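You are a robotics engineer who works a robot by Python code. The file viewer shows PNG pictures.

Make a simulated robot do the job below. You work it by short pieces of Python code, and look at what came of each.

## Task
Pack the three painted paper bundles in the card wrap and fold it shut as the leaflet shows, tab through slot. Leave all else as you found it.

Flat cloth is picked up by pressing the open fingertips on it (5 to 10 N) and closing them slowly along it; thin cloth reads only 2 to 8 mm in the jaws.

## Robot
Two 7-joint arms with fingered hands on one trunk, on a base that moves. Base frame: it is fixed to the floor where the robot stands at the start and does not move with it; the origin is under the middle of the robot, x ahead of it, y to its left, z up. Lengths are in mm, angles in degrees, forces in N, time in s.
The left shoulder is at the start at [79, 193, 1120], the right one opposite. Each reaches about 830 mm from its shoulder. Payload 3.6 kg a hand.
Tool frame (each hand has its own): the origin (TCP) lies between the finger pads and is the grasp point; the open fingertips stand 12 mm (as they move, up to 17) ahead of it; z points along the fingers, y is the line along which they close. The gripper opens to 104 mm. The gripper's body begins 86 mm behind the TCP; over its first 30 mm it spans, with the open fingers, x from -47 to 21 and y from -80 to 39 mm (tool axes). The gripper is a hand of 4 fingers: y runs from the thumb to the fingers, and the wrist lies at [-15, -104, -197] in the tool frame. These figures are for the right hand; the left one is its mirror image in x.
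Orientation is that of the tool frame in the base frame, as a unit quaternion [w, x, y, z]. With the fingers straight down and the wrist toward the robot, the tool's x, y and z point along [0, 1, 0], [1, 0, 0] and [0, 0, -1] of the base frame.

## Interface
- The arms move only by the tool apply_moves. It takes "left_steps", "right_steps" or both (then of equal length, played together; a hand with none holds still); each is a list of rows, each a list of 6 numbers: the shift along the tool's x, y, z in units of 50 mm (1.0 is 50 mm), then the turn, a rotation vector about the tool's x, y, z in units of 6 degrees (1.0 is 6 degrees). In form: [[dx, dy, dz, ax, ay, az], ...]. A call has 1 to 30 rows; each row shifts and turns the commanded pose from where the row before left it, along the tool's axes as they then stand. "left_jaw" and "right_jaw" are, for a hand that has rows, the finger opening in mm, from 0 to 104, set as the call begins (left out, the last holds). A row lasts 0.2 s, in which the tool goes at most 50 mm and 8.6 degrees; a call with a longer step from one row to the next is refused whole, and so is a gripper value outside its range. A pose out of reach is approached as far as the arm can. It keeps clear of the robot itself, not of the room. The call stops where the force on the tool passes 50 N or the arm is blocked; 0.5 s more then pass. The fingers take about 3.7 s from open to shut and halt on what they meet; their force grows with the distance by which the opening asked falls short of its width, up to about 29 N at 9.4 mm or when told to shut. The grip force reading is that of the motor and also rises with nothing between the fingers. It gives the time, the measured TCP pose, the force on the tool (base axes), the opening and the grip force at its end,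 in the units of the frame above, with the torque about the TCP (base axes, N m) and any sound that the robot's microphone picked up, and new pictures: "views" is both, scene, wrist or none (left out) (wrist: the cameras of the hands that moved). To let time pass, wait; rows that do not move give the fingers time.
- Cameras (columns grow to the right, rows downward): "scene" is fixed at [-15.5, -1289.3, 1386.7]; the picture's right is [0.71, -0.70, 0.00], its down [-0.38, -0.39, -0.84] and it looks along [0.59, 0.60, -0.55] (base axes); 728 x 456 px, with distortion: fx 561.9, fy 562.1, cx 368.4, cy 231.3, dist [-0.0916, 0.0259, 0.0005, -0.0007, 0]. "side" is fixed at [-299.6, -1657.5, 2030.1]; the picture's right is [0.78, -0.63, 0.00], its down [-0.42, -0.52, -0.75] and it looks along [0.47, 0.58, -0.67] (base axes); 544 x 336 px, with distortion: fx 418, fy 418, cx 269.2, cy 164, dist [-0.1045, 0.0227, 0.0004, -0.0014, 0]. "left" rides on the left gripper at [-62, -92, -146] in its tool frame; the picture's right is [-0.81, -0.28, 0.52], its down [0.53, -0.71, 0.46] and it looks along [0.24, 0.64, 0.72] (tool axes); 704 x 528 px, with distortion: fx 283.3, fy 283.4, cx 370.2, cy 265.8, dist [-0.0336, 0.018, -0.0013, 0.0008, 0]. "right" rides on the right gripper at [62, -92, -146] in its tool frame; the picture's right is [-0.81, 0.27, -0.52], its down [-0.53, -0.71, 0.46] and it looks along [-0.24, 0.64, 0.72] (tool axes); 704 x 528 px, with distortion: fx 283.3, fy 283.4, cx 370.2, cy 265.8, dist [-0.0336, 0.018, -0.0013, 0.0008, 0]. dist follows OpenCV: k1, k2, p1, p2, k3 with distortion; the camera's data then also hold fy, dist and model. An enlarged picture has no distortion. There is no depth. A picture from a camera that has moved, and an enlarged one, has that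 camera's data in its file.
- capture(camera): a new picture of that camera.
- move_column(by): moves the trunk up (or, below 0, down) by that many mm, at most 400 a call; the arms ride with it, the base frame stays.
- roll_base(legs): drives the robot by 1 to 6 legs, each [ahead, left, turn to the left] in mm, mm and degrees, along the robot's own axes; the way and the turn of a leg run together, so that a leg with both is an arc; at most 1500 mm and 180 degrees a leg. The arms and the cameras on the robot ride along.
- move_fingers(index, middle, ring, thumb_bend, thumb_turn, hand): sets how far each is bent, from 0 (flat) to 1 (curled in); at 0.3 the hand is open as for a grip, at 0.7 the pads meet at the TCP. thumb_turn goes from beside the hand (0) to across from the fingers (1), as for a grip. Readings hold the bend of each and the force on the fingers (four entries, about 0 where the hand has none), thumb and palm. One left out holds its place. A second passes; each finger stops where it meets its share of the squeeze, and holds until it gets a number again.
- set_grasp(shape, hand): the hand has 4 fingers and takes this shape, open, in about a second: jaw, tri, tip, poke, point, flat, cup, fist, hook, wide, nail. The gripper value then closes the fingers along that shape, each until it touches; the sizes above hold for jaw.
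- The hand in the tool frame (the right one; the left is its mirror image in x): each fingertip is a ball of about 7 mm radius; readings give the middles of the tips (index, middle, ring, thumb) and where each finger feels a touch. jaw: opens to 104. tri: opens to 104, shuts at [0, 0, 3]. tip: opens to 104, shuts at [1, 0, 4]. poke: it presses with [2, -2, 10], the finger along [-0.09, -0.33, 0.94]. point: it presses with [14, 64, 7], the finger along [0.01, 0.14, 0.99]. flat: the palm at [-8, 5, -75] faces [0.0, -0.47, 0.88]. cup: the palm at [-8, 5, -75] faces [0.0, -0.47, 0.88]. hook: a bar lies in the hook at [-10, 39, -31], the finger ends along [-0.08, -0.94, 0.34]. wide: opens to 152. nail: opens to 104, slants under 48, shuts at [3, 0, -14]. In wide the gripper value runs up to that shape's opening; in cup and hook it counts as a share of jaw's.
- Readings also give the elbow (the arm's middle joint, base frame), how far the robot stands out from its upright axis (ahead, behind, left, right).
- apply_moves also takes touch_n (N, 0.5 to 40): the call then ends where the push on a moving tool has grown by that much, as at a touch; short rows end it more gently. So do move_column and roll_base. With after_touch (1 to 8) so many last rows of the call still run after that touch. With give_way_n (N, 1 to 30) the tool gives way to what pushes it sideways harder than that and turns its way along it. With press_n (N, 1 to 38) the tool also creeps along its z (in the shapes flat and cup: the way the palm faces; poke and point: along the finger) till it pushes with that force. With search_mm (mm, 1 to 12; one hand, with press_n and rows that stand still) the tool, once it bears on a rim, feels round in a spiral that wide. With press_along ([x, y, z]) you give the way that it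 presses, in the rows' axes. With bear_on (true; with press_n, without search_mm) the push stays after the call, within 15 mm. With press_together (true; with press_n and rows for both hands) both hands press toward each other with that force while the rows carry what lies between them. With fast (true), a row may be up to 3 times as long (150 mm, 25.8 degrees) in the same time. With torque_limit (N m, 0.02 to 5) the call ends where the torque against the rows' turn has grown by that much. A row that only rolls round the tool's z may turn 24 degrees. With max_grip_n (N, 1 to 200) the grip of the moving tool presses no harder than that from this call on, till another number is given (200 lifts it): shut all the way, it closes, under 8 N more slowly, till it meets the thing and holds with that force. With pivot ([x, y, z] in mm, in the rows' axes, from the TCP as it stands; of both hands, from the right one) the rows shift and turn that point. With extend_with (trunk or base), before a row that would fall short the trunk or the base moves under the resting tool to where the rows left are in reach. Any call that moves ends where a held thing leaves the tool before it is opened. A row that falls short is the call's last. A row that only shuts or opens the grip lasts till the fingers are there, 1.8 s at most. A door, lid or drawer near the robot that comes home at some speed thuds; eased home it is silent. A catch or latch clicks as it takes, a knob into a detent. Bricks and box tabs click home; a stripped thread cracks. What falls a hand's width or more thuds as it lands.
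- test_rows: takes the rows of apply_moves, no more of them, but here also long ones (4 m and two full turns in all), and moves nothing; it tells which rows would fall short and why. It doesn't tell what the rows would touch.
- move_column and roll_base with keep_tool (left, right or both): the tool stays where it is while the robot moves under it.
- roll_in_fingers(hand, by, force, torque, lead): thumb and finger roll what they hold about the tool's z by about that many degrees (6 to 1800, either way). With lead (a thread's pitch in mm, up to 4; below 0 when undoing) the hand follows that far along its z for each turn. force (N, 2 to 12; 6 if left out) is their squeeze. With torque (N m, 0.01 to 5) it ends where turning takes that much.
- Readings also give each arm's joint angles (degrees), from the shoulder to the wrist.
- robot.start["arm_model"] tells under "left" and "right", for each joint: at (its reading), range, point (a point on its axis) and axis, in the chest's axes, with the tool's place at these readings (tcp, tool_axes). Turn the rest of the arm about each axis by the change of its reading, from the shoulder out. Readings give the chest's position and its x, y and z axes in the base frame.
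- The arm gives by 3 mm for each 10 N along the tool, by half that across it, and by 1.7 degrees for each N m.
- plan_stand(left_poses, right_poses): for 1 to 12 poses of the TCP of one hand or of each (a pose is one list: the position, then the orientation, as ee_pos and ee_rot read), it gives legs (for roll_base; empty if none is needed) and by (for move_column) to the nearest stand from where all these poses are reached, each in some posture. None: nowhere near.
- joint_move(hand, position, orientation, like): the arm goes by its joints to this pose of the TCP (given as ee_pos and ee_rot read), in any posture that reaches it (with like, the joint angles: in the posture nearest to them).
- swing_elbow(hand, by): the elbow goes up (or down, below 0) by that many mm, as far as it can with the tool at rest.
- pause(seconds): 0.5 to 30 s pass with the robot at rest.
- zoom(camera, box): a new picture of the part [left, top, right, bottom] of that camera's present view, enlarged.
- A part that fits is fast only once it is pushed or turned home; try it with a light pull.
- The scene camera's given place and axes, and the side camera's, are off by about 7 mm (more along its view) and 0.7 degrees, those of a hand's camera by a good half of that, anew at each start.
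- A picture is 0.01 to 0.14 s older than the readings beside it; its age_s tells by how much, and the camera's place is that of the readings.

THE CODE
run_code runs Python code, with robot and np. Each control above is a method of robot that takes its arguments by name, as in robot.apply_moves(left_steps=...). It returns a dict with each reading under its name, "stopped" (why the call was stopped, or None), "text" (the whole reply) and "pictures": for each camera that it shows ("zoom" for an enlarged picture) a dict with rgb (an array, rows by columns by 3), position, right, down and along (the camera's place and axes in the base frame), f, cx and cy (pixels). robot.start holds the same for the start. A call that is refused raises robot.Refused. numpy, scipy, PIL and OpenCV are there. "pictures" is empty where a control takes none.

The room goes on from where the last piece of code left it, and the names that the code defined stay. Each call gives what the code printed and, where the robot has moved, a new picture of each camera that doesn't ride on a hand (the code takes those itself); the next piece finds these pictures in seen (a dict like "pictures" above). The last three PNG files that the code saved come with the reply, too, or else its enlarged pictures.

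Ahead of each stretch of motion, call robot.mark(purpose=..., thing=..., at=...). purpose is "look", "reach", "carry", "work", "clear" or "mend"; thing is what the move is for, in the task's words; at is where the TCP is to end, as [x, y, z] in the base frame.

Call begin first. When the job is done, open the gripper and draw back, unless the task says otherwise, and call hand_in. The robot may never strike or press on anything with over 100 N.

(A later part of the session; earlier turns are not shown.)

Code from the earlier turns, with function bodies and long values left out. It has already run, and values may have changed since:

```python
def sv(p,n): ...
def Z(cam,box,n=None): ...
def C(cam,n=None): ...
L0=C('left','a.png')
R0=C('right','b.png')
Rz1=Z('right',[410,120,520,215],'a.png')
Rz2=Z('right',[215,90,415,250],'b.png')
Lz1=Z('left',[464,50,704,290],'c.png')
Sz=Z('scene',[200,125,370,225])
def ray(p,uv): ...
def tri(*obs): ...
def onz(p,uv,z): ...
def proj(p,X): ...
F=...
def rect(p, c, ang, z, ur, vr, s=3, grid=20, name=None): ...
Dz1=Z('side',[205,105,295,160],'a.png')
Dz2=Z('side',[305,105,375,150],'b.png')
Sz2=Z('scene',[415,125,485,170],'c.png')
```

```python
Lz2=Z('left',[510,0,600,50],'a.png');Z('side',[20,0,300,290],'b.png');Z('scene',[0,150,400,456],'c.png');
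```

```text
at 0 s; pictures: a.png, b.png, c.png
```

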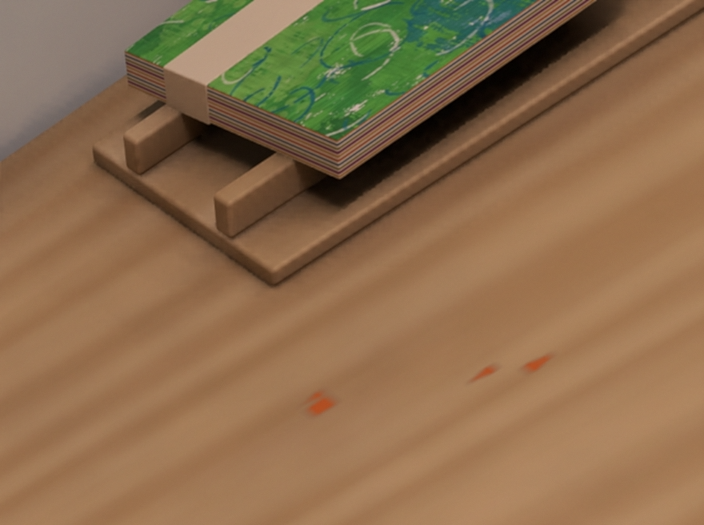

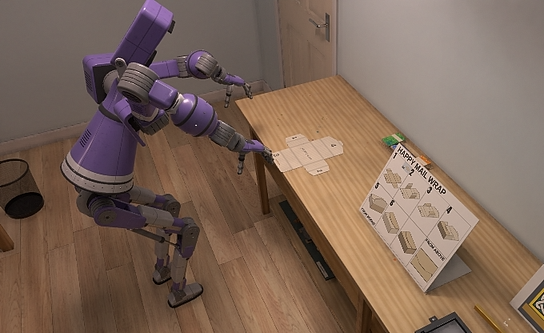

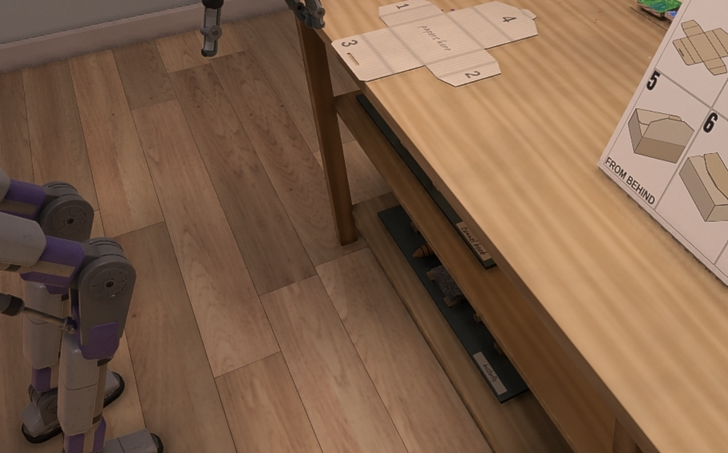

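```python
from scipy.spatial.transform import Rotation as Rot, Slerp
from scipy.optimize import least_squares
for p,c in [(Sz,'scene'),(Sz2,'scene'),(Dz1,'side'),(Dz2,'side'),(Rz1,'right'),(Rz2,'right'),(Lz1,'left'),(Lz2,'left'),(L0,'left'),(R0,'right')]: p['cam']=c
CAMS=['scene','side','left','right']
COR={c:np.zeros(6) for c in CAMS}
def Z(cam,box,n=None):
    p=robot.zoom(camera=cam,box=[int(round(b)) for b in box])['pictures']['zoom'];p['cam']=cam
    if n: sv(p,n)
    return p
def C(cam,n=None):
    p=robot.capture(camera=cam)['pictures'][cam];p['cam']=cam
    if n: sv(p,n)
    return p
def cor(p,CO=None):
    c=(CO or COR)[p['cam']]
    M=np.stack([p['right'],p['down'],p['along']],1)
    u,_,vt=np.linalg.svd(M);M=u@vt
    M2=M@Rot.from_rotvec(np.radians(c[:3])).as_matrix()
    q=dict(p);q['position']=np.array(p['position'])+M@c[3:];q['right'],q['down'],q['along']=M2.T
    return q
OBS=[]
for k,(s,r_,l) in F.items(): OBS+=[(k,Sz,s),(k,Rz2,r_),(k,Lz1,l)]
OBS=[o for o in OBS if not o[0].startswith('slot')]
for k,uv in {'A':(172,131),'B':(286,97),'C':(359,193),'D':(245,230),'1a':(149,75),'1b':(231,52),'4l':(386,66),'4r':(467,159),'dot':(325.5,43),'2a':(303,283),'2b':(390,256)}.items(): OBS.append((k,Dz1,uv))
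OBS+=[('2a',Sz,(428,367)),('2b',Sz,(564,327)),('2a',Rz2,(566,491)),('2b',Rz2,(622,426))]
OBS+=[('gNL',Rz1,(143,118)),('gFL',Rz1,(193,56)),('gFR',Rz1,(278,138)),('gNR',Rz1,(237,205)),
('gNL',Dz2,(101,101)),('gFL',Dz2,(213,58)),('gFR',Dz2,(267,102)),('gNR',Dz2,(152,146)),
('gNL',Sz2,(133,223)),('gFL',Sz2,(423,129)),('gNR',Sz2,(298,312)),('gNL',Lz2,(339,141)),('gFL',Lz2,(125,51)),
('gNLb',Lz2,(339,179)),('gNLb',Sz2,(131,251)),('gNLb',Rz1,(134,131)),
('rkNL',Lz2,(274,271)),('rkNL',Sz2,(85,267)),('rkNL',Rz1,(95,125)),('rkNL',Dz2,(84,112)),
('od',Lz2,(321,405)),('od',Rz1,(32,141)),('od',Dz2,(8,127))]
def BA(OBS,extra=None):
    names=sorted({o[0] for o in OBS});idx={n:i for i,n in enumerate(names)}
    X0=np.array([tri(*[(cor(p),uv) for k,p,uv in OBS if k==n])[0] for n in names])
    sig={'scene':[.5,.5,.5,5,5,8],'side':[.5,.5,.5,5,5,8],'left':[.3,.3,.3,2.5,2.5,3.5],'right':[.3,.3,.3,2.5,2.5,3.5]}
    def res(x):
        CO={c:x[6*i:6*i+6] for i,c in enumerate(CAMS)};X=x[24:].reshape(-1,3)
        out=[CO[c]/sig[c] for c in CAMS];cache={}
        for k,p,uv in OBS:
            if id(p) not in cache: cache[id(p)]=cor(p,CO)
            out.append((proj(cache[id(p)],X[idx[k]])[0]-uv)/1.2)
        if extra: out.append(extra({n:X[i] for n,i in idx.items()},CO))
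        return np.concatenate(out)
    s=least_squares(res,np.concatenate([np.concatenate([COR[c] for c in CAMS]),X0.ravel()]),loss='soft_l1',f_scale=2,x_scale='jac')
    for i,c in enumerate(CAMS): COR[c]=s.x[6*i:6*i+6]
    print('rms',np.sqrt(np.mean(s.fun[24:]**2)),{c:COR[c].round(2) for c in CAMS})
    return {n:s.x[24:].reshape(-1,3)[i].round(1) for n,i in idx.items()}
def flat(P,CO):
    z=np.array([P[k][2] for k in ['A','B','C','D','1a','1b','2a','2b','4l','4r']]);return (z-z.mean())/0.4
PT=BA(OBS,flat)
for k,v in PT.items(): print(k,v)
```

```text
rms 0.41769605276611305 {'scene': array([-0.49, -0.06, -0.64, -3.29,  1.96, -6.67]), 'side': array([-0.58, -0.09,  0.45,  0.73,  0.77,  4.39]), 'left': array([-0.02, -0.12,  0.28, -0.32, -0.3 ,  3.04]), 'right': array([ 0.15, -0.04, -0.31,  0.93, -0.04, -2.07])}
1a [ 613.2 -221.4  802.1]
1b [ 684.1 -237.9  801.9]
2a [ 549.2 -509.2  802. ]
2b [ 619.6 -525.8  802. ]
4l [ 771.5 -336.5  802.1]
4r [ 740.7 -474.3  802.1]
A [ 583.6 -294.3  802.1]
B [ 680.3 -316.4  801.9]
C [ 649.6 -453.1  802.2]
D [ 553.3 -432.   801.9]
dot [ 754.8 -276.   800.6]
gFL [1013.5 -536.3  820.2]
gFR [1005.8 -593.9  820. ]
gNL [ 920.6 -523.   820.1]
gNLb [ 920.8 -522.9  812.7]
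gNR [ 912.9 -579.8  820.1]
od [ 874.3 -484.8  800.3]
rkNL [ 921.9 -508.3  803.4]
at 0 s; pictures: none, as the robot has not moved
```

```python
Wc=np.mean([PT[k][:2] for k in 'ABCD'],0)
d=(PT['A']+PT['B']-PT['C']-PT['D']+PT['1a']+PT['1b']-PT['2a']-PT['2b']);Wa=np.degrees(np.arctan2(d[1],d[0]))-90;print(Wc,Wa)
def W2B(u,v,z):
    a=np.radians(Wa);return np.array([Wc[0]+u*np.cos(a)-v*np.sin(a),Wc[1]+u*np.sin(a)+v*np.cos(a),z])
def B2W(X):
    a=np.radians(Wa);d=np.array(X[:2])-Wc;return np.array([d[0]*np.cos(a)+d[1]*np.sin(a),-d[0]*np.sin(a)+d[1]*np.cos(a),X[2]]).round(1)
rect(cor(Rz1),Wc,Wa,820,(290,480),(-330,-40),s=3,name='a.png');rect(cor(Dz2),Wc,Wa,820,(290,480),(-330,-40),s=3,name='b.png')
S0=C('scene');D0=C('side')
for n,a,b in [('leaf TL',(483,104),(333,121)),('leaf BL',(401,263),(298,182)),('leaf BR',(589,438),(356,257))]:
    X,e=tri((cor(S0),a),(cor(D0),b));print(n,X,e,B2W(X))
for k in PT: print(k,B2W(PT[k]))
rect(cor(D0),Wc,Wa,800.4,(-200,560),(-900,600),s=0.7,grid=100,name='c.png');
```

```text
[ 616.7  -373.95] -12.566624816129476
leaf TL [ 717.4 -798.8 1058.3] [0.6, 0.6] [ 190.7 -392.8 1058.3]
leaf BL [ 579.  -762.5  786.1] [1.1, 1.1] [  47.7 -387.4  786.1]
leaf BR [  479.2 -1180.4   792.1] [1.0, 1.0] [  41.3 -817.   792.1]
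1a [-36.6 148.1 802.1]
1b [ 36.2 147.5 801.9]
2a [ -36.5 -146.7  802. ]
2b [  35.9 -147.6  802. ]
4l [142.9  70.2 802.1]
4r [142.9 -71.  802.1]
A [-49.6  70.5 802.1]
B [ 49.6  70.  801.9]
C [ 49.3 -70.1 802.2]
D [-49.3 -70.5 801.9]
dot [113.5 125.7 800.6]
gFL [422.6 -72.1 820.2]
gFR [ 427.6 -130.   820. ]
gNL [329.  -79.4 820.1]
gNLb [329.2 -79.2 812.7]
gNR [ 333.9 -136.5  820.1]
od [275.5 -52.1 800.3]
rkNL [327.1 -64.7 803.4]
at 0 s; pictures: a.png, b.png, c.png
```

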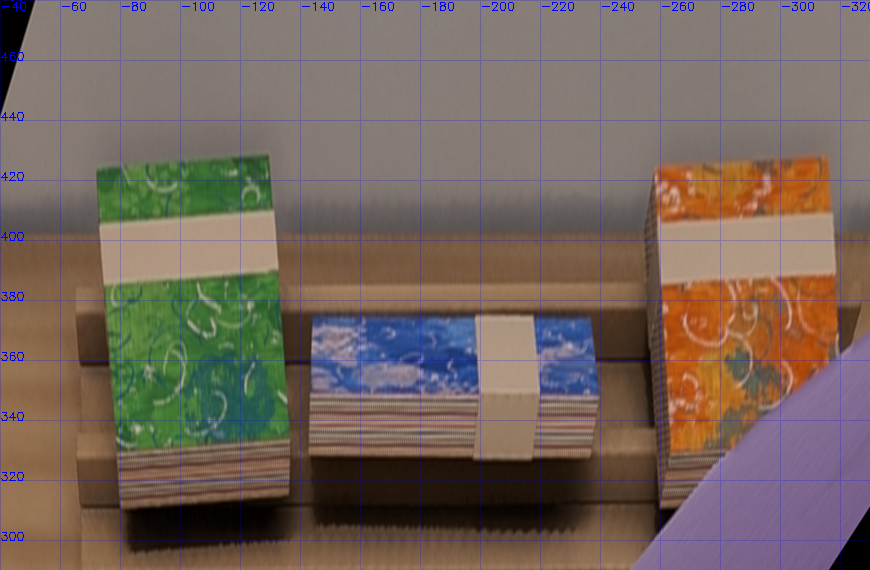

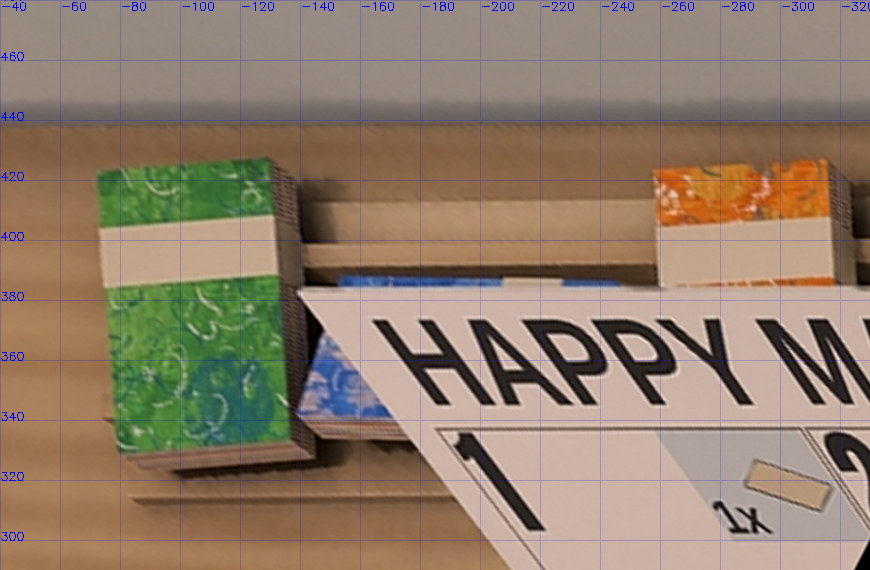

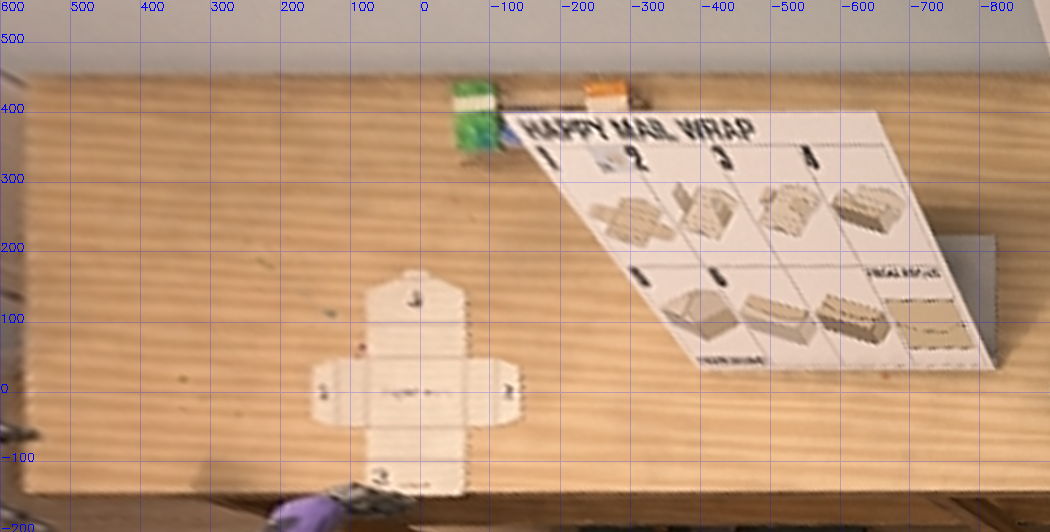

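```python
def Rw(yaw=0,tu=0,tv=0):
    # tool orientation: fingers down, y along +u, yawed; then z leaned toward +u by tu and toward +v by tv (wrap axes)
    R0_=np.array([[0,1,0],[1,0,0],[0,0,-1]],float).T
    R=Rot.from_euler('z',yaw,degrees=True).as_matrix()@R0_
    R=Rot.from_euler('y',-tu,degrees=True).as_matrix()@R
    R=Rot.from_euler('x',tv,degrees=True).as_matrix()@R
    return Rot.from_euler('z',Wa,degrees=True).as_matrix()@R
def quat(R):
    q=Rot.from_matrix(R).as_quat();return [float(q[3]),float(q[0]),float(q[1]),float(q[2])]
def mat(q): return Rot.from_quat([q[1],q[2],q[3],q[0]]).as_matrix()
def pose(p,R): return [float(x) for x in p]+quat(R)
X,e=tri((cor(Rz1),(255,207)),(cor(Dz2),(165,146)),(cor(Sz2),(333,301)));print('blue NL top',B2W(X),e)
X,e=tri((cor(Rz1),(244,219)),(cor(Sz2),(326,333)));print('blue NL bot',B2W(X),e)
X,e=tri((cor(Rz1),(122,96)),(cor(Lz2),(230,201)));print('rail near top',B2W(X),e)
X,e=tri((cor(Rz1),(153,71)),(cor(Lz2),(135,142)));print('rail far top',B2W(X),e)
print('table far edge',B2W(onz(cor(Dz2),(300,112),800.4)),B2W(onz(cor(Sz2),(300,68),800.4)),B2W(onz(cor(Lz2),(60,119),800.4)))
for nm,kw in [('R rack',dict(right_poses=[pose(W2B(378,v,818),Rw()) for v in (-104,-190,-290)])),
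              ('R rack+wrap',dict(right_poses=[pose(W2B(378,v,818),Rw()) for v in (-104,-190,-290)]+[pose(W2B(0,0,812),Rw()),pose(W2B(0,0,822),Rw(90))])),
              ('wrap',dict(right_poses=[pose(W2B(0,-130,802),Rw(90)),pose(W2B(-125,0,802),Rw()),pose(W2B(160,0,802),Rw())],left_poses=[pose(W2B(0,130,802),Rw(-90)),pose(W2B(-125,0,802),Rw()),pose(W2B(160,0,802),Rw())]))]:
    r=robot.plan_stand(**kw);print(nm,r['text'])
print(B2W([0,0,0]))
Z('scene',[0,0,220,140],'a.png');Z('side',[180,0,340,110],'b.png');
```

```text
blue NL top [ 338.8 -143.2  823.7] [0.1, 0.6, 0.6]
blue NL bot [ 337.1 -143.2  816.9] [0.2, 0.2]
rail near top [346.8 -64.1 812.9] [0.1, 0.1]
rail far top [398.7 -63.9 811.2] [0.5, 0.5]
table far edge [ 457.9 -128.3  800.4] [448.5   7.4 800.4] [456.  -66.9 800.4]
R rack legs: [[225.0, -375.0, 0.0], [0.0, 0.0, 15.0]]
by: -200.0
R rack+wrap legs: [[225.0, -450.0, 0.0], [0.0, 0.0, 30.0]]
by: 0.0
wrap legs: [[300.0, -225.0, 0.0], [0.0, 0.0, -15.0]]
by: 100.0
[-683.3  230.8    0. ]
at 0 s; pictures: scene, side, a.png, b.png
```

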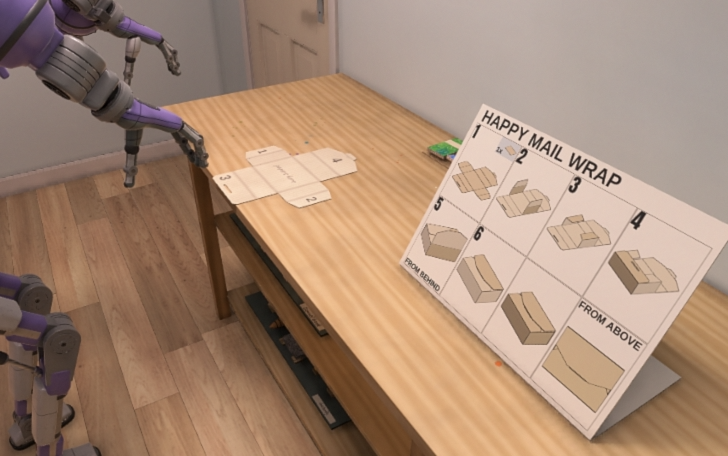

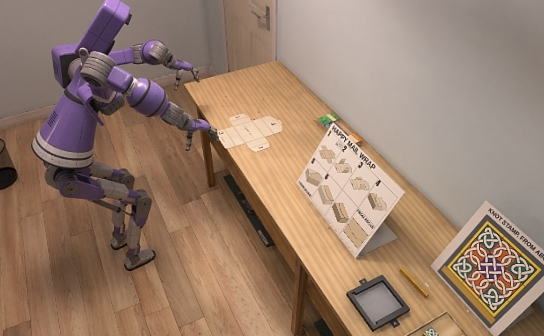

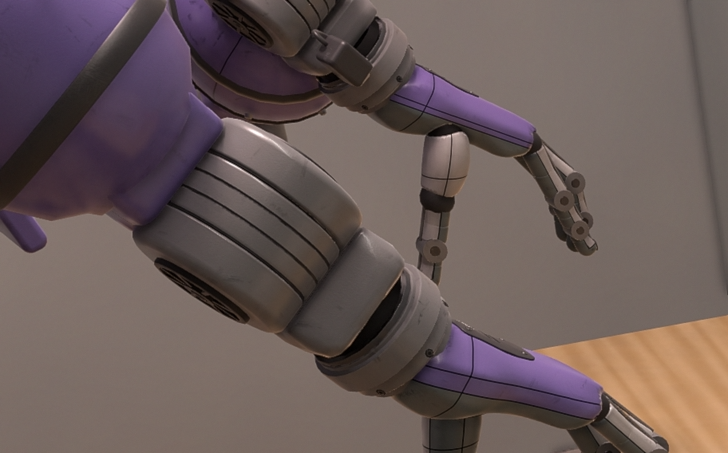

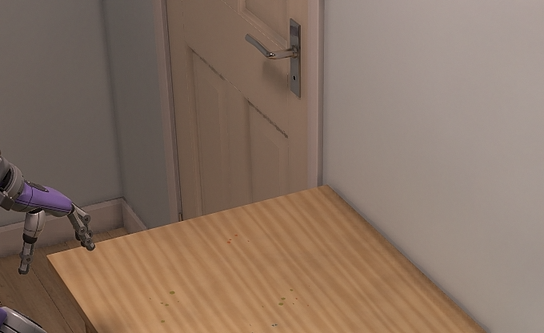

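```python
k1=Z('scene',[0,260,160,456],'a.png');k2=Z('side',[70,160,180,280],'b.png');k3=Z('right',[0,0,400,350],'c.png')
```

```text
at 0 s; pictures: a.png, b.png, c.png
```

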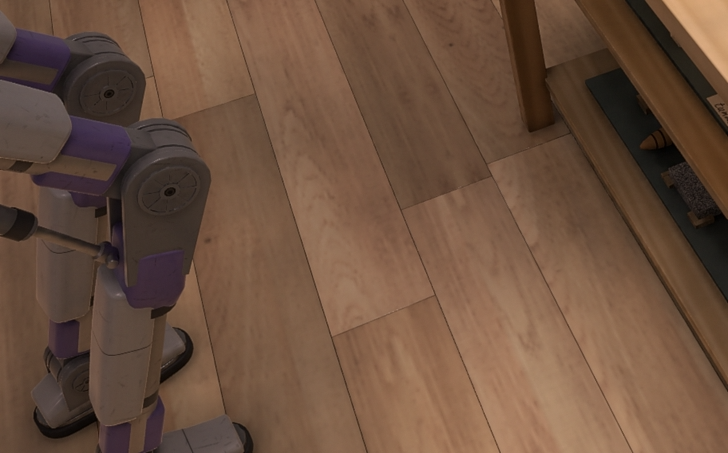

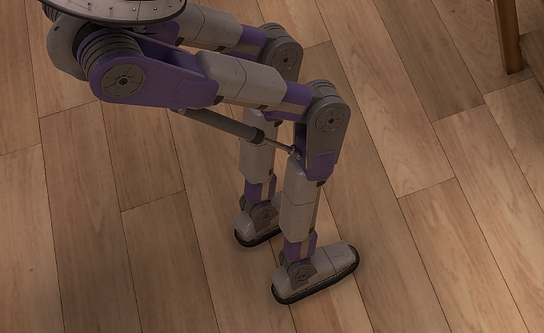

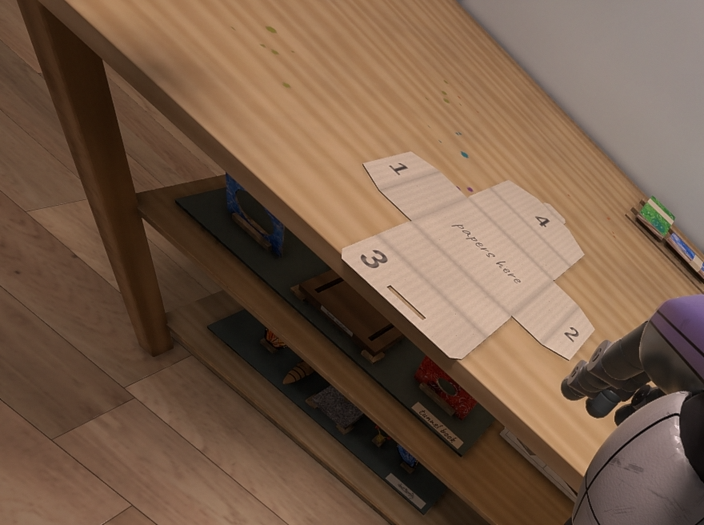

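```python
print('knee',tri((cor(k1),(169,191)),(cor(k2),(329,120))),'toe',onz(cor(k2),(358,258),15),onz(cor(k1),(192,345),15))
print('leg foot',B2W(onz(cor(k1),(528,130),0)),B2W(onz(cor(k3),(153,355),0)))
X,e=tri((cor(k1),(546,69)),(cor(k3),(166,314)));print('low shelf',B2W(X),e)
X,e=tri((cor(S0),(214,215)),(cor(k3),(136,194)));print('mid shelf',B2W(X),e)
AM=robot.start['arm_model']
def fk(h,q):
    m=AM[h];R=np.eye(3);t=np.zeros(3);pts=[];axs=[]
    for i in range(7):
        a=np.array(m['axis'][i]);a=a/np.linalg.norm(a);p=np.array(m['point'][i])
        pts.append(R@p+t);axs.append(R@a)
        Ri=Rot.from_rotvec(a*np.radians(q[i]-m['at'][i])).as_matrix()
        t=R@(p-Ri@p)+t;R=R@Ri
    return R@np.array(m['tcp'])+t,R@np.array(m['tool_axes']).T,np.array(pts),np.array(axs)
ST=robot.start
def chest(s=None):
    s=s or ST
    return np.array(s['chest position']),np.array(s['chest axes']).T
for h in('left','right'):
    p,R,pts,_=fk(h,ST[h+'_joint angles']);c,Cm=chest();print(h,c+Cm@p,[(c+Cm@x).round() for x in pts])
Zs1=Z('scene',[290,0,370,90],'a.png');Zs2=Z('side',[245,0,305,70],'b.png');Zs3=Z('left',[130,80,320,220],'c.png')
```

```text
knee (array([ 107.6, -128.5,  439.4]), [0.8, 0.8]) toe [  79.8 -124.1   15. ] [87.1 79.6 15. ]
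leg foot [-91.  517.9   0. ] [-86.7 513.7   0. ]
low shelf [-41.6 521.3 108.3] [3.3, 3.3]
mid shelf [-44.1 515.9 431.7] [2.8, 2.8]
left [476.01259892 -91.81745242 988.99550405] [array([  79.,  124., 1120.]), array([  79.,  192., 1120.]), array([ 170.,  198., 1101.]), array([ 388.,  187., 1069.]), array([ 402.,   99., 1105.]), array([ 372.,  -77., 1186.]), array([ 405.,  -77., 1142.])]
right [ 308.90472797 -471.15454425  960.79550785] [array([  79., -126., 1120.]), array([  79., -194., 1120.]), array([  57., -245., 1195.]), array([  23., -386., 1361.]), array([  85., -436., 1305.]), array([ 204., -486., 1158.]), array([ 237., -486., 1114.])]
at 0 s; pictures: a.png, b.png, c.png
```

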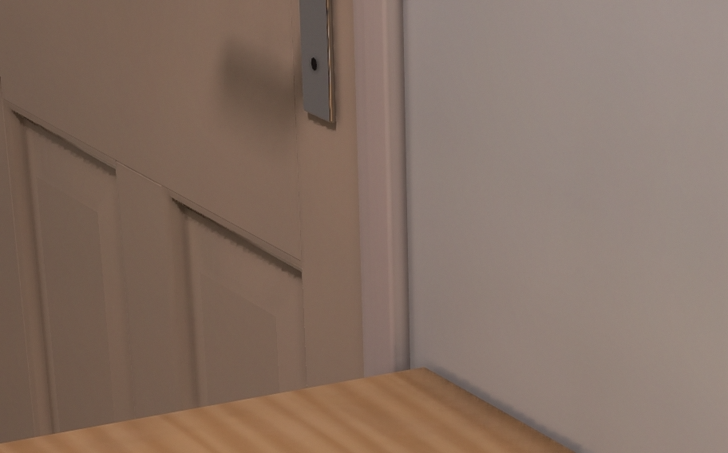

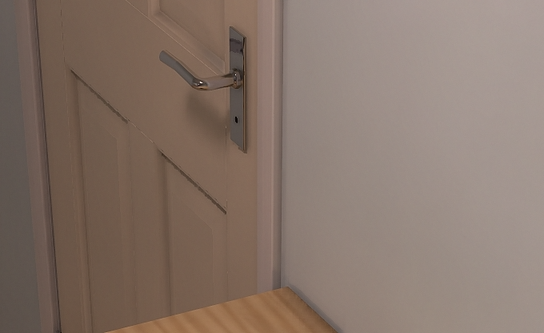

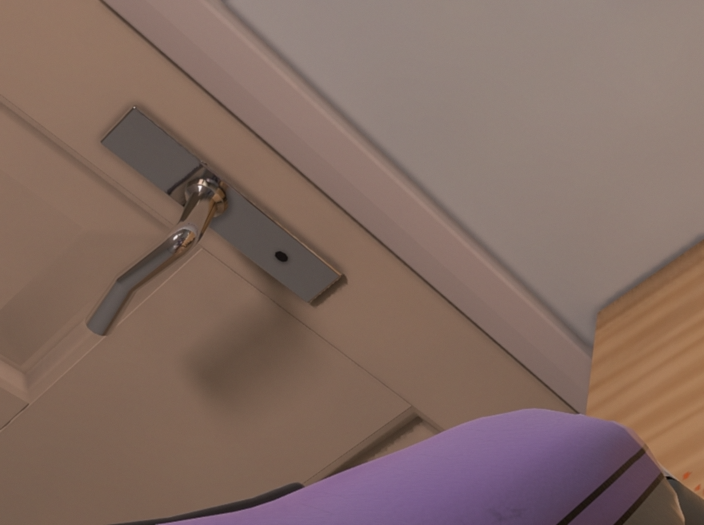

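```python
X,e=tri((cor(Zs1),(314,64)),(cor(Zs2),(236,120)),(cor(Zs3),(281,256)));print('keyhole',B2W(X),e)
X,e=tri((cor(Zs1),(301,263)),(cor(Zs2),(226,210)),(cor(Zs3),(415,409)));print('door panel',B2W(X),e)
X,e=tri((cor(Zs1),(424,367)),(cor(Zs2),(287,287)),(cor(Zs3),(598,312)));print('table corner',B2W(X),e)
CMD={}
def cur(h): return np.array(ST[h+'_ee_pos'],float),mat(ST[h+'_ee_rot'])
def upd(r):
    global ST
    ST={**ST,**{k:v for k,v in r.items() if k!='pictures'}}
    return r
def tips(h):
    p,R=cur(h);return np.array([B2W(p+R@np.array(t)) for t in ST[h+'_fingertips']])
def show(hs=('left','right')):
    print('t',ST['time_s'],'stopped:',ST['stopped'],{k:ST[k] for k in ST if 'sound' in k or 'heard' in k})
    for h in hs:
        p,R=cur(h);f=Rot.from_euler('z',-Wa,degrees=True).apply(ST[h+'_contact_force']).round(1)
        print(h,'W',B2W(p),'F',f,'w',ST[h+'_grip_width'],'gf',ST[h+'_grasp_force'],'ff',ST[h+'_finger forces'],'q',np.round(ST[h+'_joint angles']),'elb',B2W(ST[h+'_elbow']).round())
def interp(start,wps,step=30,astep=7,ns=None):
    out=[];p0,R0=start
    for i,w in enumerate(wps):
        p1,R1=np.array(w[0],float),w[1];st=w[2] if len(w)>2 else step
        rv=Rot.from_matrix(R0.T@R1).as_rotvec()
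        n=ns[i] if ns else max(1,int(np.ceil(max(np.linalg.norm(p1-p0)/st,np.degrees(np.linalg.norm(rv))/astep))))
        for k in range(1,n+1): out.append((p0+(p1-p0)*k/n,R0@Rot.from_rotvec(rv*k/n).as_matrix()))
        p0,R0=p1,R1
    return out
def torows(start,poses):
    p0,R0=start;rows=[]
    for p,R in poses:
        rows.append([float(x) for x in np.concatenate([R0.T@(p-p0)/50,np.degrees(Rot.from_matrix(R0.T@R).as_rotvec())/6])]);p0,R0=p,R
    return rows
def mkrows(left=None,right=None,step=30,astep=7,hold=0,base=None):
    P={}
    for h,w in(('left',left),('right',right)):
        if w is not None:
            s=(base or {}).get(h) or cur(h);P[h]=(s,interp(s,w,step,astep))
    n=max(len(v[1]) for v in P.values())+hold
    kw={}
    for h,(s,ps) in P.items():
        ps=ps+[ps[-1] if ps else s]*(n-len(ps));kw[h+'_steps']=torows(s,ps);P[h]=ps[-1]
    return kw,P
def test(left=None,right=None,**k):
    kw,_=mkrows(left,right,**k);r=robot.test_rows(**kw);print(len(list(kw.values())[0]),'rows:',r['text'])
def go(left=None,right=None,step=30,astep=7,hold=0,base=None,quiet=False,**opt):
    kw,P=mkrows(left,right,step,astep,hold,base)
    for k in [k for k in ST if 'sound' in k or 'heard' in k]: ST.pop(k)
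    r=upd(robot.apply_moves(**kw,**opt));CMD.update(P)
    if not quiet: show(tuple(P))
    return r
def ik(h,p,R,q0,s=None,it=150):
    c,Cm=chest(s);pt=Cm.T@(p-c);Rt=Cm.T@R;lo,hi=np.array(AM[h]['range']).T
    def f(q):
        a,B,_,_=fk(h,q);return np.concatenate([a-pt,300*Rot.from_matrix(B@Rt.T).as_rotvec(),0.003*(q-q0)])
    so=least_squares(f,np.clip(q0,lo+.01,hi-.01),bounds=(lo,hi),max_nfev=it)
    return so.x.round(),round(float(np.linalg.norm(so.fun[:6])),1),B2W(c+Cm@fk(h,so.x)[2][3]).round()
def stand(u,v,hd):
    o=W2B(u,v,0);Rz=Rot.from_euler('z',Wa+hd,degrees=True).as_matrix();c,Cm=chest(robot.start)
    return {'chest position':o+Rz@c,'chest axes':(Rz@Cm).T}
s=stand(-350,0,0)
for nm,p,R in [('green',W2B(378,-104,818),Rw(4)),('orange',W2B(378,-290,818),Rw(3)),('orange hi',W2B(370,-290,880),Rw(3)),('blue',W2B(366,-190,818),Rw(90,25)),('blue',W2B(366,-190,818),Rw(90,0)),('place',W2B(0,0,812),Rw(90)),('f2',W2B(0,-130,802),Rw(90)),('f3',W2B(-125,0,802),Rw(0))]:
    print(nm,ik('right',p,R,np.array([60,60,-60,90,0,0,60.]),s))
```

```text
keyhole [457.5 710.7 963.7] [1.3, 1.1, 1.4]
door panel [461.8 752.7 818.3] [2.0, 1.6, 2.9]
table corner [452.8 556.1 800.2] [1.4, 1.0, 0.7]
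green (array([ 97.,  16., -59.,  55.,  39., -62.,  31.]), 0.0, array([  15., -254., 1009.]))
orange (array([ 96.,  32., -53.,  50.,  54., -56.,   9.]), 0.0, array([ -14., -339., 1017.]))
orange hi (array([101.,  36., -55.,  59.,  56., -63.,  13.]), 0.0, array([ -17., -359., 1042.]))
blue (array([113.,  27., -99.,  37., -42.,  54.,  72.]), 0.0, array([  15., -311., 1071.]))
blue (array([113.,  14., -94.,  11., -49.,  78.,  81.]), 52.4, array([  35., -241., 1070.]))
place (array([  86.,   42.,  -74.,  127., -109.,   62.,  168.]), 0.0, array([ -63., -382.,  980.]))
f2 (array([ 83.,  67., -72., 129., -91.,  54., 142.]), 0.0, array([-150., -470., 1036.]))
f3 (array([  24.,    7.,  -74.,  144.,  -47., -115.,   46.]), 19.2, array([-306., -206.,  809.]))
at 0 s; pictures: none, as the robot has not moved
```

```python
def roll_to(u,v,hd=0,**k):
    x,y,h=ST['robot x, y, heading'];D=W2B(u,v,0)[:2]-[x,y];th=np.radians(Wa+hd-h)
    a=-(np.radians(h)+th/2);L=np.array([[np.cos(a),-np.sin(a)],[np.sin(a),np.cos(a)]])@D/np.sinc(th/2/np.pi)
    return upd(robot.roll_base(legs=[[float(L[0]),float(L[1]),float(np.degrees(th))]],**k))
def mark(purpose,thing,at): robot.mark(purpose=purpose,thing=thing,at=[float(x) for x in at])
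mark('reach','green painted paper bundle',W2B(378,-104,820))
r=roll_to(-350,20);print(r['text']);show()
print(B2W(ST['robot x, y, heading']))
L1=C('left','a.png');R1=C('right','b.png')
```

```text
time_s: 3.1
left_ee_pos: [724.5, -468.2, 988.7]
left_ee_rot: [0.0, 0.779, 0.627, 0.001]
left_contact_force: [0.5, -0.5, -0.4]
left_ft_torque: [-0.02, 0.0, 0.01]
left_grip_width: 103.8
left_grasp_force: 0.0
left_shape: jaw
left_bend: [0.3, 0.3, 0.3, 0.3, 0.97]
left_finger forces: [0.0, 0.0, 0.0, 0.1, 0.0, 0.0]
left_fingertips: [[-5.9, 57.7, 3.0], [11.6, 58.8, 4.0], [28.2, 59.6, 0.2], [0.0, -58.9, 2.7]]
left_joint angles: [109.9, 4.1, -66.7, 107.4, 44.1, -115.2, 81.9]
left_elbow: [697.5, -173.2, 1067.3]
right_ee_pos: [480.0, -802.3, 960.7]
right_ee_rot: [0.001, 0.779, 0.627, -0.001]
right_contact_force: [0.2, 0.9, 0.3]
right_ft_torque: [0.0, -0.02, -0.01]
right_grip_width: 103.7
right_grasp_force: 0.1
right_shape: jaw
right_bend: [0.3, 0.3, 0.3, 0.3, 0.97]
right_finger forces: [0.0, 0.0, 0.0, 0.0, 0.0, 0.0]
right_fingertips: [[6.4, 57.8, 2.8], [-10.9, 59.1, 3.9], [-28.1, 59.2, 0.1], [0.1, -59.4, 1.9]]
right_joint angles: [47.7, 146.7, -61.8, 127.1, 16.2, 14.9, 97.7]
right_elbow: [219.3, -656.2, 1359.2]
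trunk travel left (down, up): [-352.0, 184.0]
robot x, y, heading: [279.9, -275.2, -12.2]
stands out: [553.0, 273.0, 260.0, 540.0]
chest position: [339.0, -290.7, 1130.1]
chest axes: [[0.8327, -0.1827, -0.5228], [0.2144, 0.9767, 0.0002], [0.5106, -0.1122, 0.8525]]
t 3.1 stopped: None {}
left W [125.7 -68.5 988.7] F [ 0.6 -0.4 -0.4] w 103.8 gf 0.0 ff [0.0, 0.0, 0.0, 0.1, 0.0, 0.0] q [ 110.    4.  -67.  107.   44. -115.   82.] elb [  35.  214. 1067.]
right W [ -40.2 -447.8  960.7] F [-0.   0.9  0.3] w 103.7 gf 0.1 ff [0.0, 0.0, 0.0, 0.0, 0.0, 0.0] q [ 48. 147. -62. 127.  16.  15.  98.] elb [-326. -362. 1359.]
[-350.2   23.1  -12.2]
at 3 s; pictures: scene, side, a.png, b.png
```

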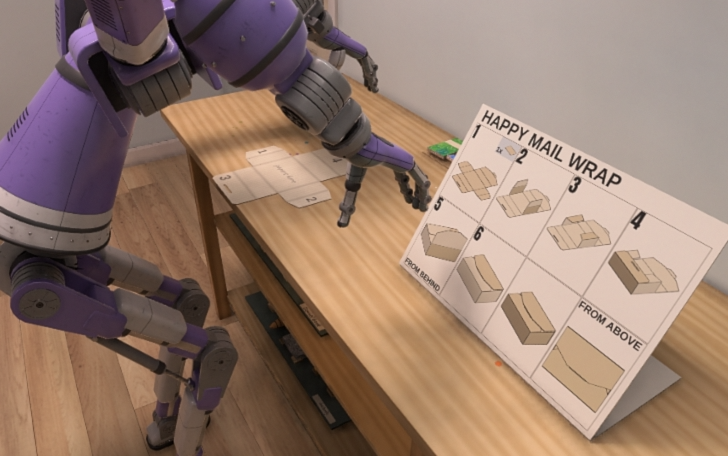

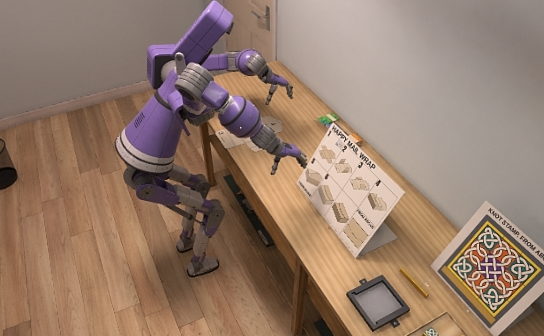

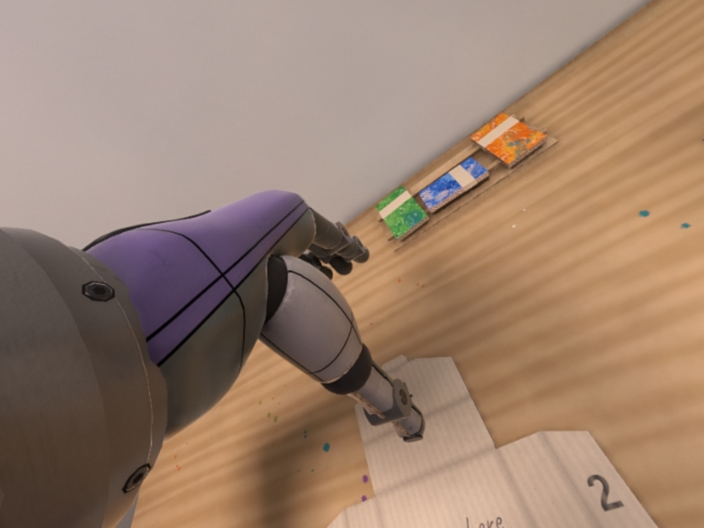

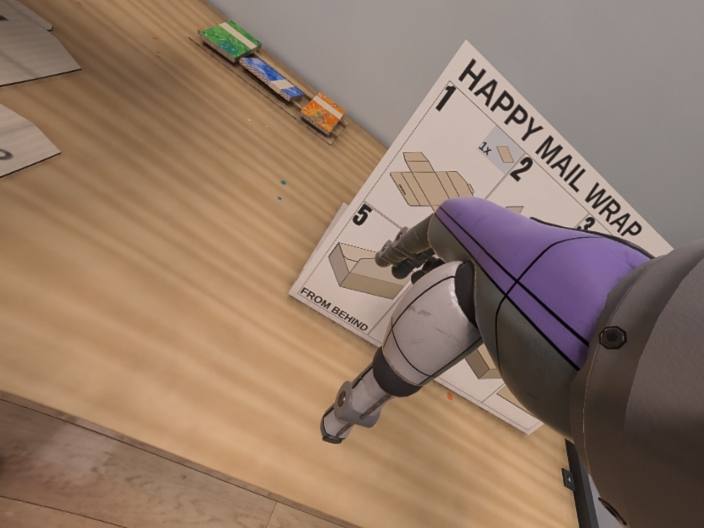

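```python
Lz3=Z('left',[365,100,565,255],'a.png');Rz3=Z('right',[180,10,360,150],'b.png');Lz4=Z('left',[310,300,640,528],'c.png')
```

```text
at 3 s; pictures: a.png, b.png, c.png
```

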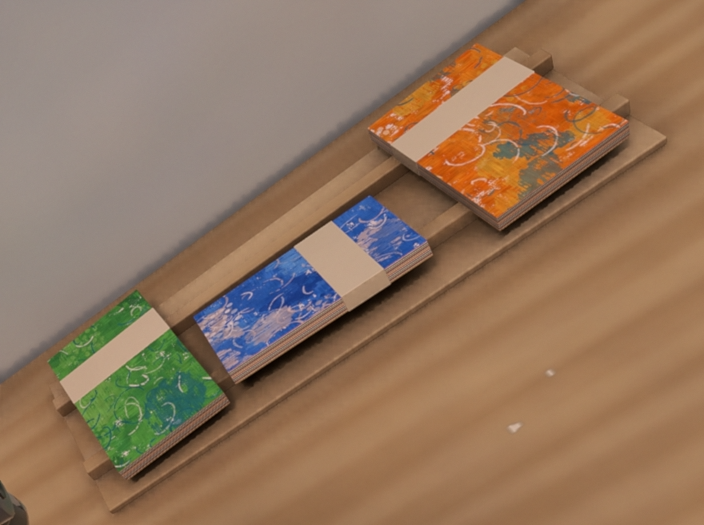

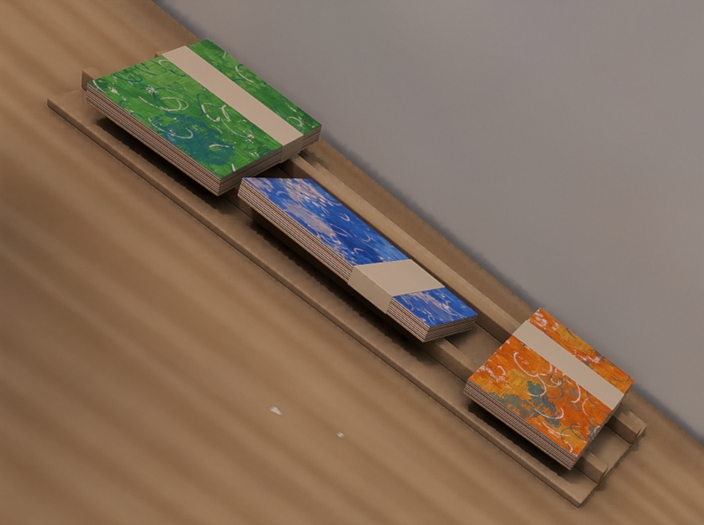

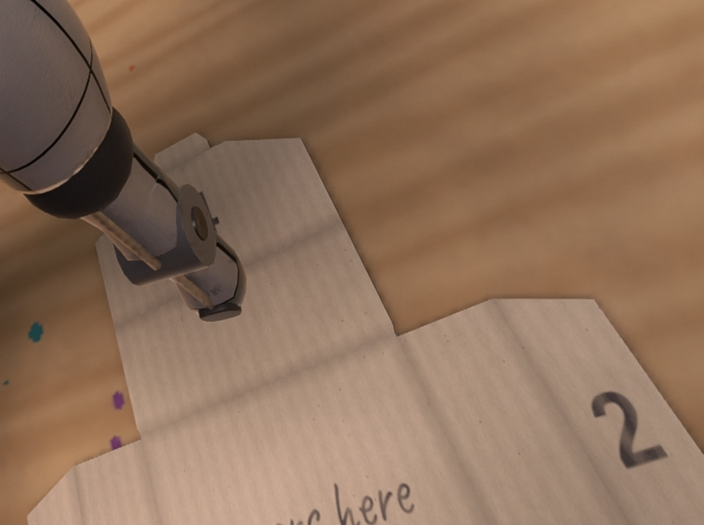

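```python
for k,a,b in [('gNL',(120,469),(88,82)),('gFL',(47,359),(207,39)),('gFR',(136,289),(321,125)),('gNR',(228,396),(220,182)),
 ('bNL',(231,374),(243,178)),('bFL',(193,316),(311,178)),('bFR',(370,195),(479,314)),('bNR',(428,241),(428,329)),
 ('oNL',(498,218),(468,380)),('oFL',(368,128),(540,308)),('oFR',(476,42),(633,381)),('oNR',(628,120),(578,457)),
 ('w1',(515,428),(276,411)),('w2',(550,373),(340,435))]:
    OBS+=[(k,Lz3,a),(k,Rz3,b)]
OBS+=[('gNLb',Rz3,(86,98)),('rkNL',Rz3,(48,100)),('4r',Lz4,(300,138)),('C',Lz4,(396,336)),('B',Lz4,(141,437)),('2b',Lz4,(594,299)),('dot',Lz4,(36,331)),('4l',Lz4,(96,243)),
('bNL',Rz1,(255,207)),('bNL',Dz2,(165,146)),('bNL',Sz2,(333,301)),('oFL',Rz1,(454,325)),('oFR',Rz1,(534,402)),('oFL',Dz2,(374,210)),('oFR',Dz2,(433,260))]
PT=BA(OBS,flat)
for k in PT: print(k,B2W(PT[k]))
BU={}
for b in 'gob':
    P=np.array([B2W(PT[b+k]) for k in('NL','FL','FR','NR')]);du=(P[1]-P[0]+P[2]-P[3])/2;dv=(P[0]-P[3]+P[1]-P[2])/2
    BU[b]=P.mean(0);print(b,P.mean(0),np.linalg.norm(du),np.linalg.norm(dv),np.degrees(np.arctan2(du[1],du[0])),np.degrees(np.arctan2(-dv[0],dv[1])),np.degrees(np.arctan2(du[2],du[0])))
Lw=[(W2B(90,60,985),Rw(-20)),(W2B(40,190,960),Rw(-45)),(W2B(20,230,940),Rw(-60))]
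Rw_=[(W2B(0,-330,955),Rw()),(W2B(170,-190,930),Rw(2)),(W2B(365,-104,865),Rw(4.5))]
test(Lw,Rw_,step=40)
```

```text
rms 0.6861473299911455 {'scene': array([-0.45, -0.1 , -0.56, -2.9 ,  2.87, -6.41]), 'side': array([-0.61, -0.11,  0.42,  1.28, -0.58,  0.98]), 'left': array([-0.21, -0.25,  0.12, -0.21,  0.15,  2.97]), 'right': array([ 0.3 , -0.29, -0.33,  1.96, -0.05, -0.83])}
1a [-36.5 149.7 801.8]
1b [ 36.5 149.4 801.5]
2a [ -36.2 -145.3  801.5]
2b [  36.8 -145.7  801.4]
4l [143.5  72.2 801.5]
4r [143.7 -68.8 801.4]
A [-49.5  71.9 801.8]
B [ 49.5  71.6 801.5]
C [ 49.4 -68.2 801.7]
D [-48.9 -69.1 801.5]
bFL [ 399.  -141.7  809.5]
bFR [ 396.5 -237.1  810. ]
bNL [ 340.1 -140.7  822.4]
bNR [ 339.2 -235.3  821.1]
dot [114.3 127.7 799.7]
gFL [424.9 -69.2 818.5]
gFR [ 430.5 -126.5  817.9]
gNL [330.8 -76.7 818.7]
gNLb [330.9 -76.5 811.3]
gNR [ 335.  -134.5  818.4]
oFL [ 426.5 -255.5  817.6]
oFR [ 430.4 -313.1  817.4]
oNL [ 332.2 -261.4  816.9]
oNR [ 337.1 -319.6  817.3]
od [276.9 -49.6 799. ]
rkNL [328.7 -62.  801.9]
w1 [ 254.2 -215.8  797.8]
w2 [ 267.2 -238.4  797.8]
g [ 380.3   -101.725  818.375] 95.1169017577843 57.7599774930704 4.673597321566641 4.866617459636043 -0.21153408982641572
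o [ 381.55 -287.4   817.3 ] 94.00553175212617 58.06703023231 3.781640204574658 4.34573080179164 0.24433020131411393
b [ 368.7  -188.7   815.75] 59.34281759404418 95.01605127556083 -1.3803540734444437 -1.025183477259315 -11.66980205928496
16 rows: right hand would fall short: row 3, 4, 5 (row 3: joint 2, 7 at its end (1 is at the shoulder); short by 9.0 mm and 0.0 degrees; another posture of the arm reaches the last pose; with extend_with the robot looks for a place from which the rows are in reach)
left fingertips at the last pose, as now bent (base frame): [[698.0, -211.0, 936.0], [715.0, -206.0, 935.0], [731.0, -202.0, 939.0], [669.0, -97.0, 937.0]]
right fingertips at the last pose, as now bent (base frame): [[1009.0, -558.0, 863.0], [1007.0, -575.0, 862.0], [1005.0, -592.0, 866.0], [892.0, -547.0, 864.0]]
at 3 s; pictures: scene, side
```

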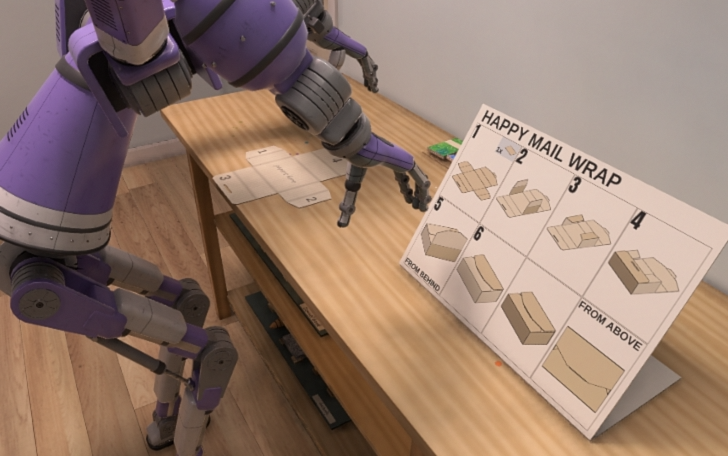

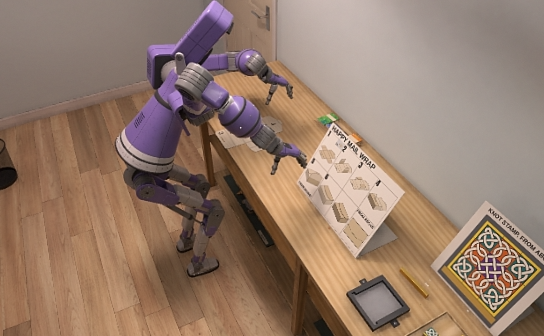

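```python
for w in [[(W2B(25,-330,965),Rw()),(W2B(190,-200,935),Rw(2))],[(W2B(20,-330,960),Rw(0,12)),(W2B(190,-200,935),Rw(2,12))],[(W2B(20,-330,960),Rw(15,0)),(W2B(190,-200,935),Rw(15,0))],[(W2B(20,-330,975),Rw(0,0,10)),(W2B(190,-200,945),Rw(2,0,10))]]:
    test(Lw,w+[(W2B(365,-103,865),Rw(4.7))],step=40)
```

```text
16 rows: right hand would fall short: row 3, 4, 5, 6 (row 3: joint 2, 7 at its end (1 is at the shoulder); short by 8.0 mm and 0.0 degrees; another posture of the arm reaches the last pose; with extend_with the robot looks for a place from which the rows are in reach)
left fingertips at the last pose, as now bent (base frame): [[698.0, -211.0, 936.0], [715.0, -206.0, 935.0], [731.0, -202.0, 939.0], [669.0, -97.0, 937.0]]
right fingertips at the last pose, as now bent (base frame): [[1009.0, -557.0, 863.0], [1008.0, -574.0, 862.0], [1005.0, -590.0, 866.0], [892.0, -546.0, 863.0]]
16 rows: right hand would fall short: row 4 (row 4: joint 4 at its end (1 is at the shoulder); short by 22.0 mm and 2.0 degrees; another posture of the arm reaches the last pose; with extend_with the robot looks for a place from which the rows are in reach)
left fingertips at the last pose, as now bent (base frame): [[698.0, -211.0, 936.0], [715.0, -206.0, 935.0], [731.0, -202.0, 939.0], [669.0, -97.0, 937.0]]
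right fingertips at the last pose, as now bent (base frame): [[1009.0, -556.0, 863.0], [1008.0, -573.0, 862.0], [1005.0, -590.0, 865.0], [892.0, -546.0, 863.0]]
16 rows: right hand would fall short: row 16 (row 16: joint 2 at its end (1 is at the shoulder); short by 32.0 mm and 2.0 degrees; another posture of the arm reaches the last pose; with extend_with the robot looks for a place from which the rows are in reach)
left fingertips at the last pose, as now bent (base frame): [[698.0, -211.0, 936.0], [715.0, -206.0, 935.0], [731.0, -202.0, 939.0], [669.0, -97.0, 937.0]]
right fingertips at the last pose, as now bent (base frame): [[1009.0, -556.0, 862.0], [1008.0, -573.0, 861.0], [1005.0, -590.0, 865.0], [892.0, -546.0, 863.0]]
16 rows: right hand would fall short: row 16 (row 16: joint 2 at its end (1 is at the shoulder); short by 30.0 mm and 2.0 degrees; another posture of the arm reaches the last pose; with extend_with the robot looks for a place from which the rows are in reach)
left fingertips at the last pose, as now bent (base frame): [[698.0, -211.0, 936.0], [715.0, -206.0, 935.0], [731.0, -202.0, 939.0], [669.0, -97.0, 937.0]]
right fingertips at the last pose, as now bent (base frame): [[1009.0, -556.0, 863.0], [1008.0, -573.0, 862.0], [1005.0, -590.0, 865.0], [892.0, -546.0, 863.0]]
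at 3 s; pictures: scene, side
```

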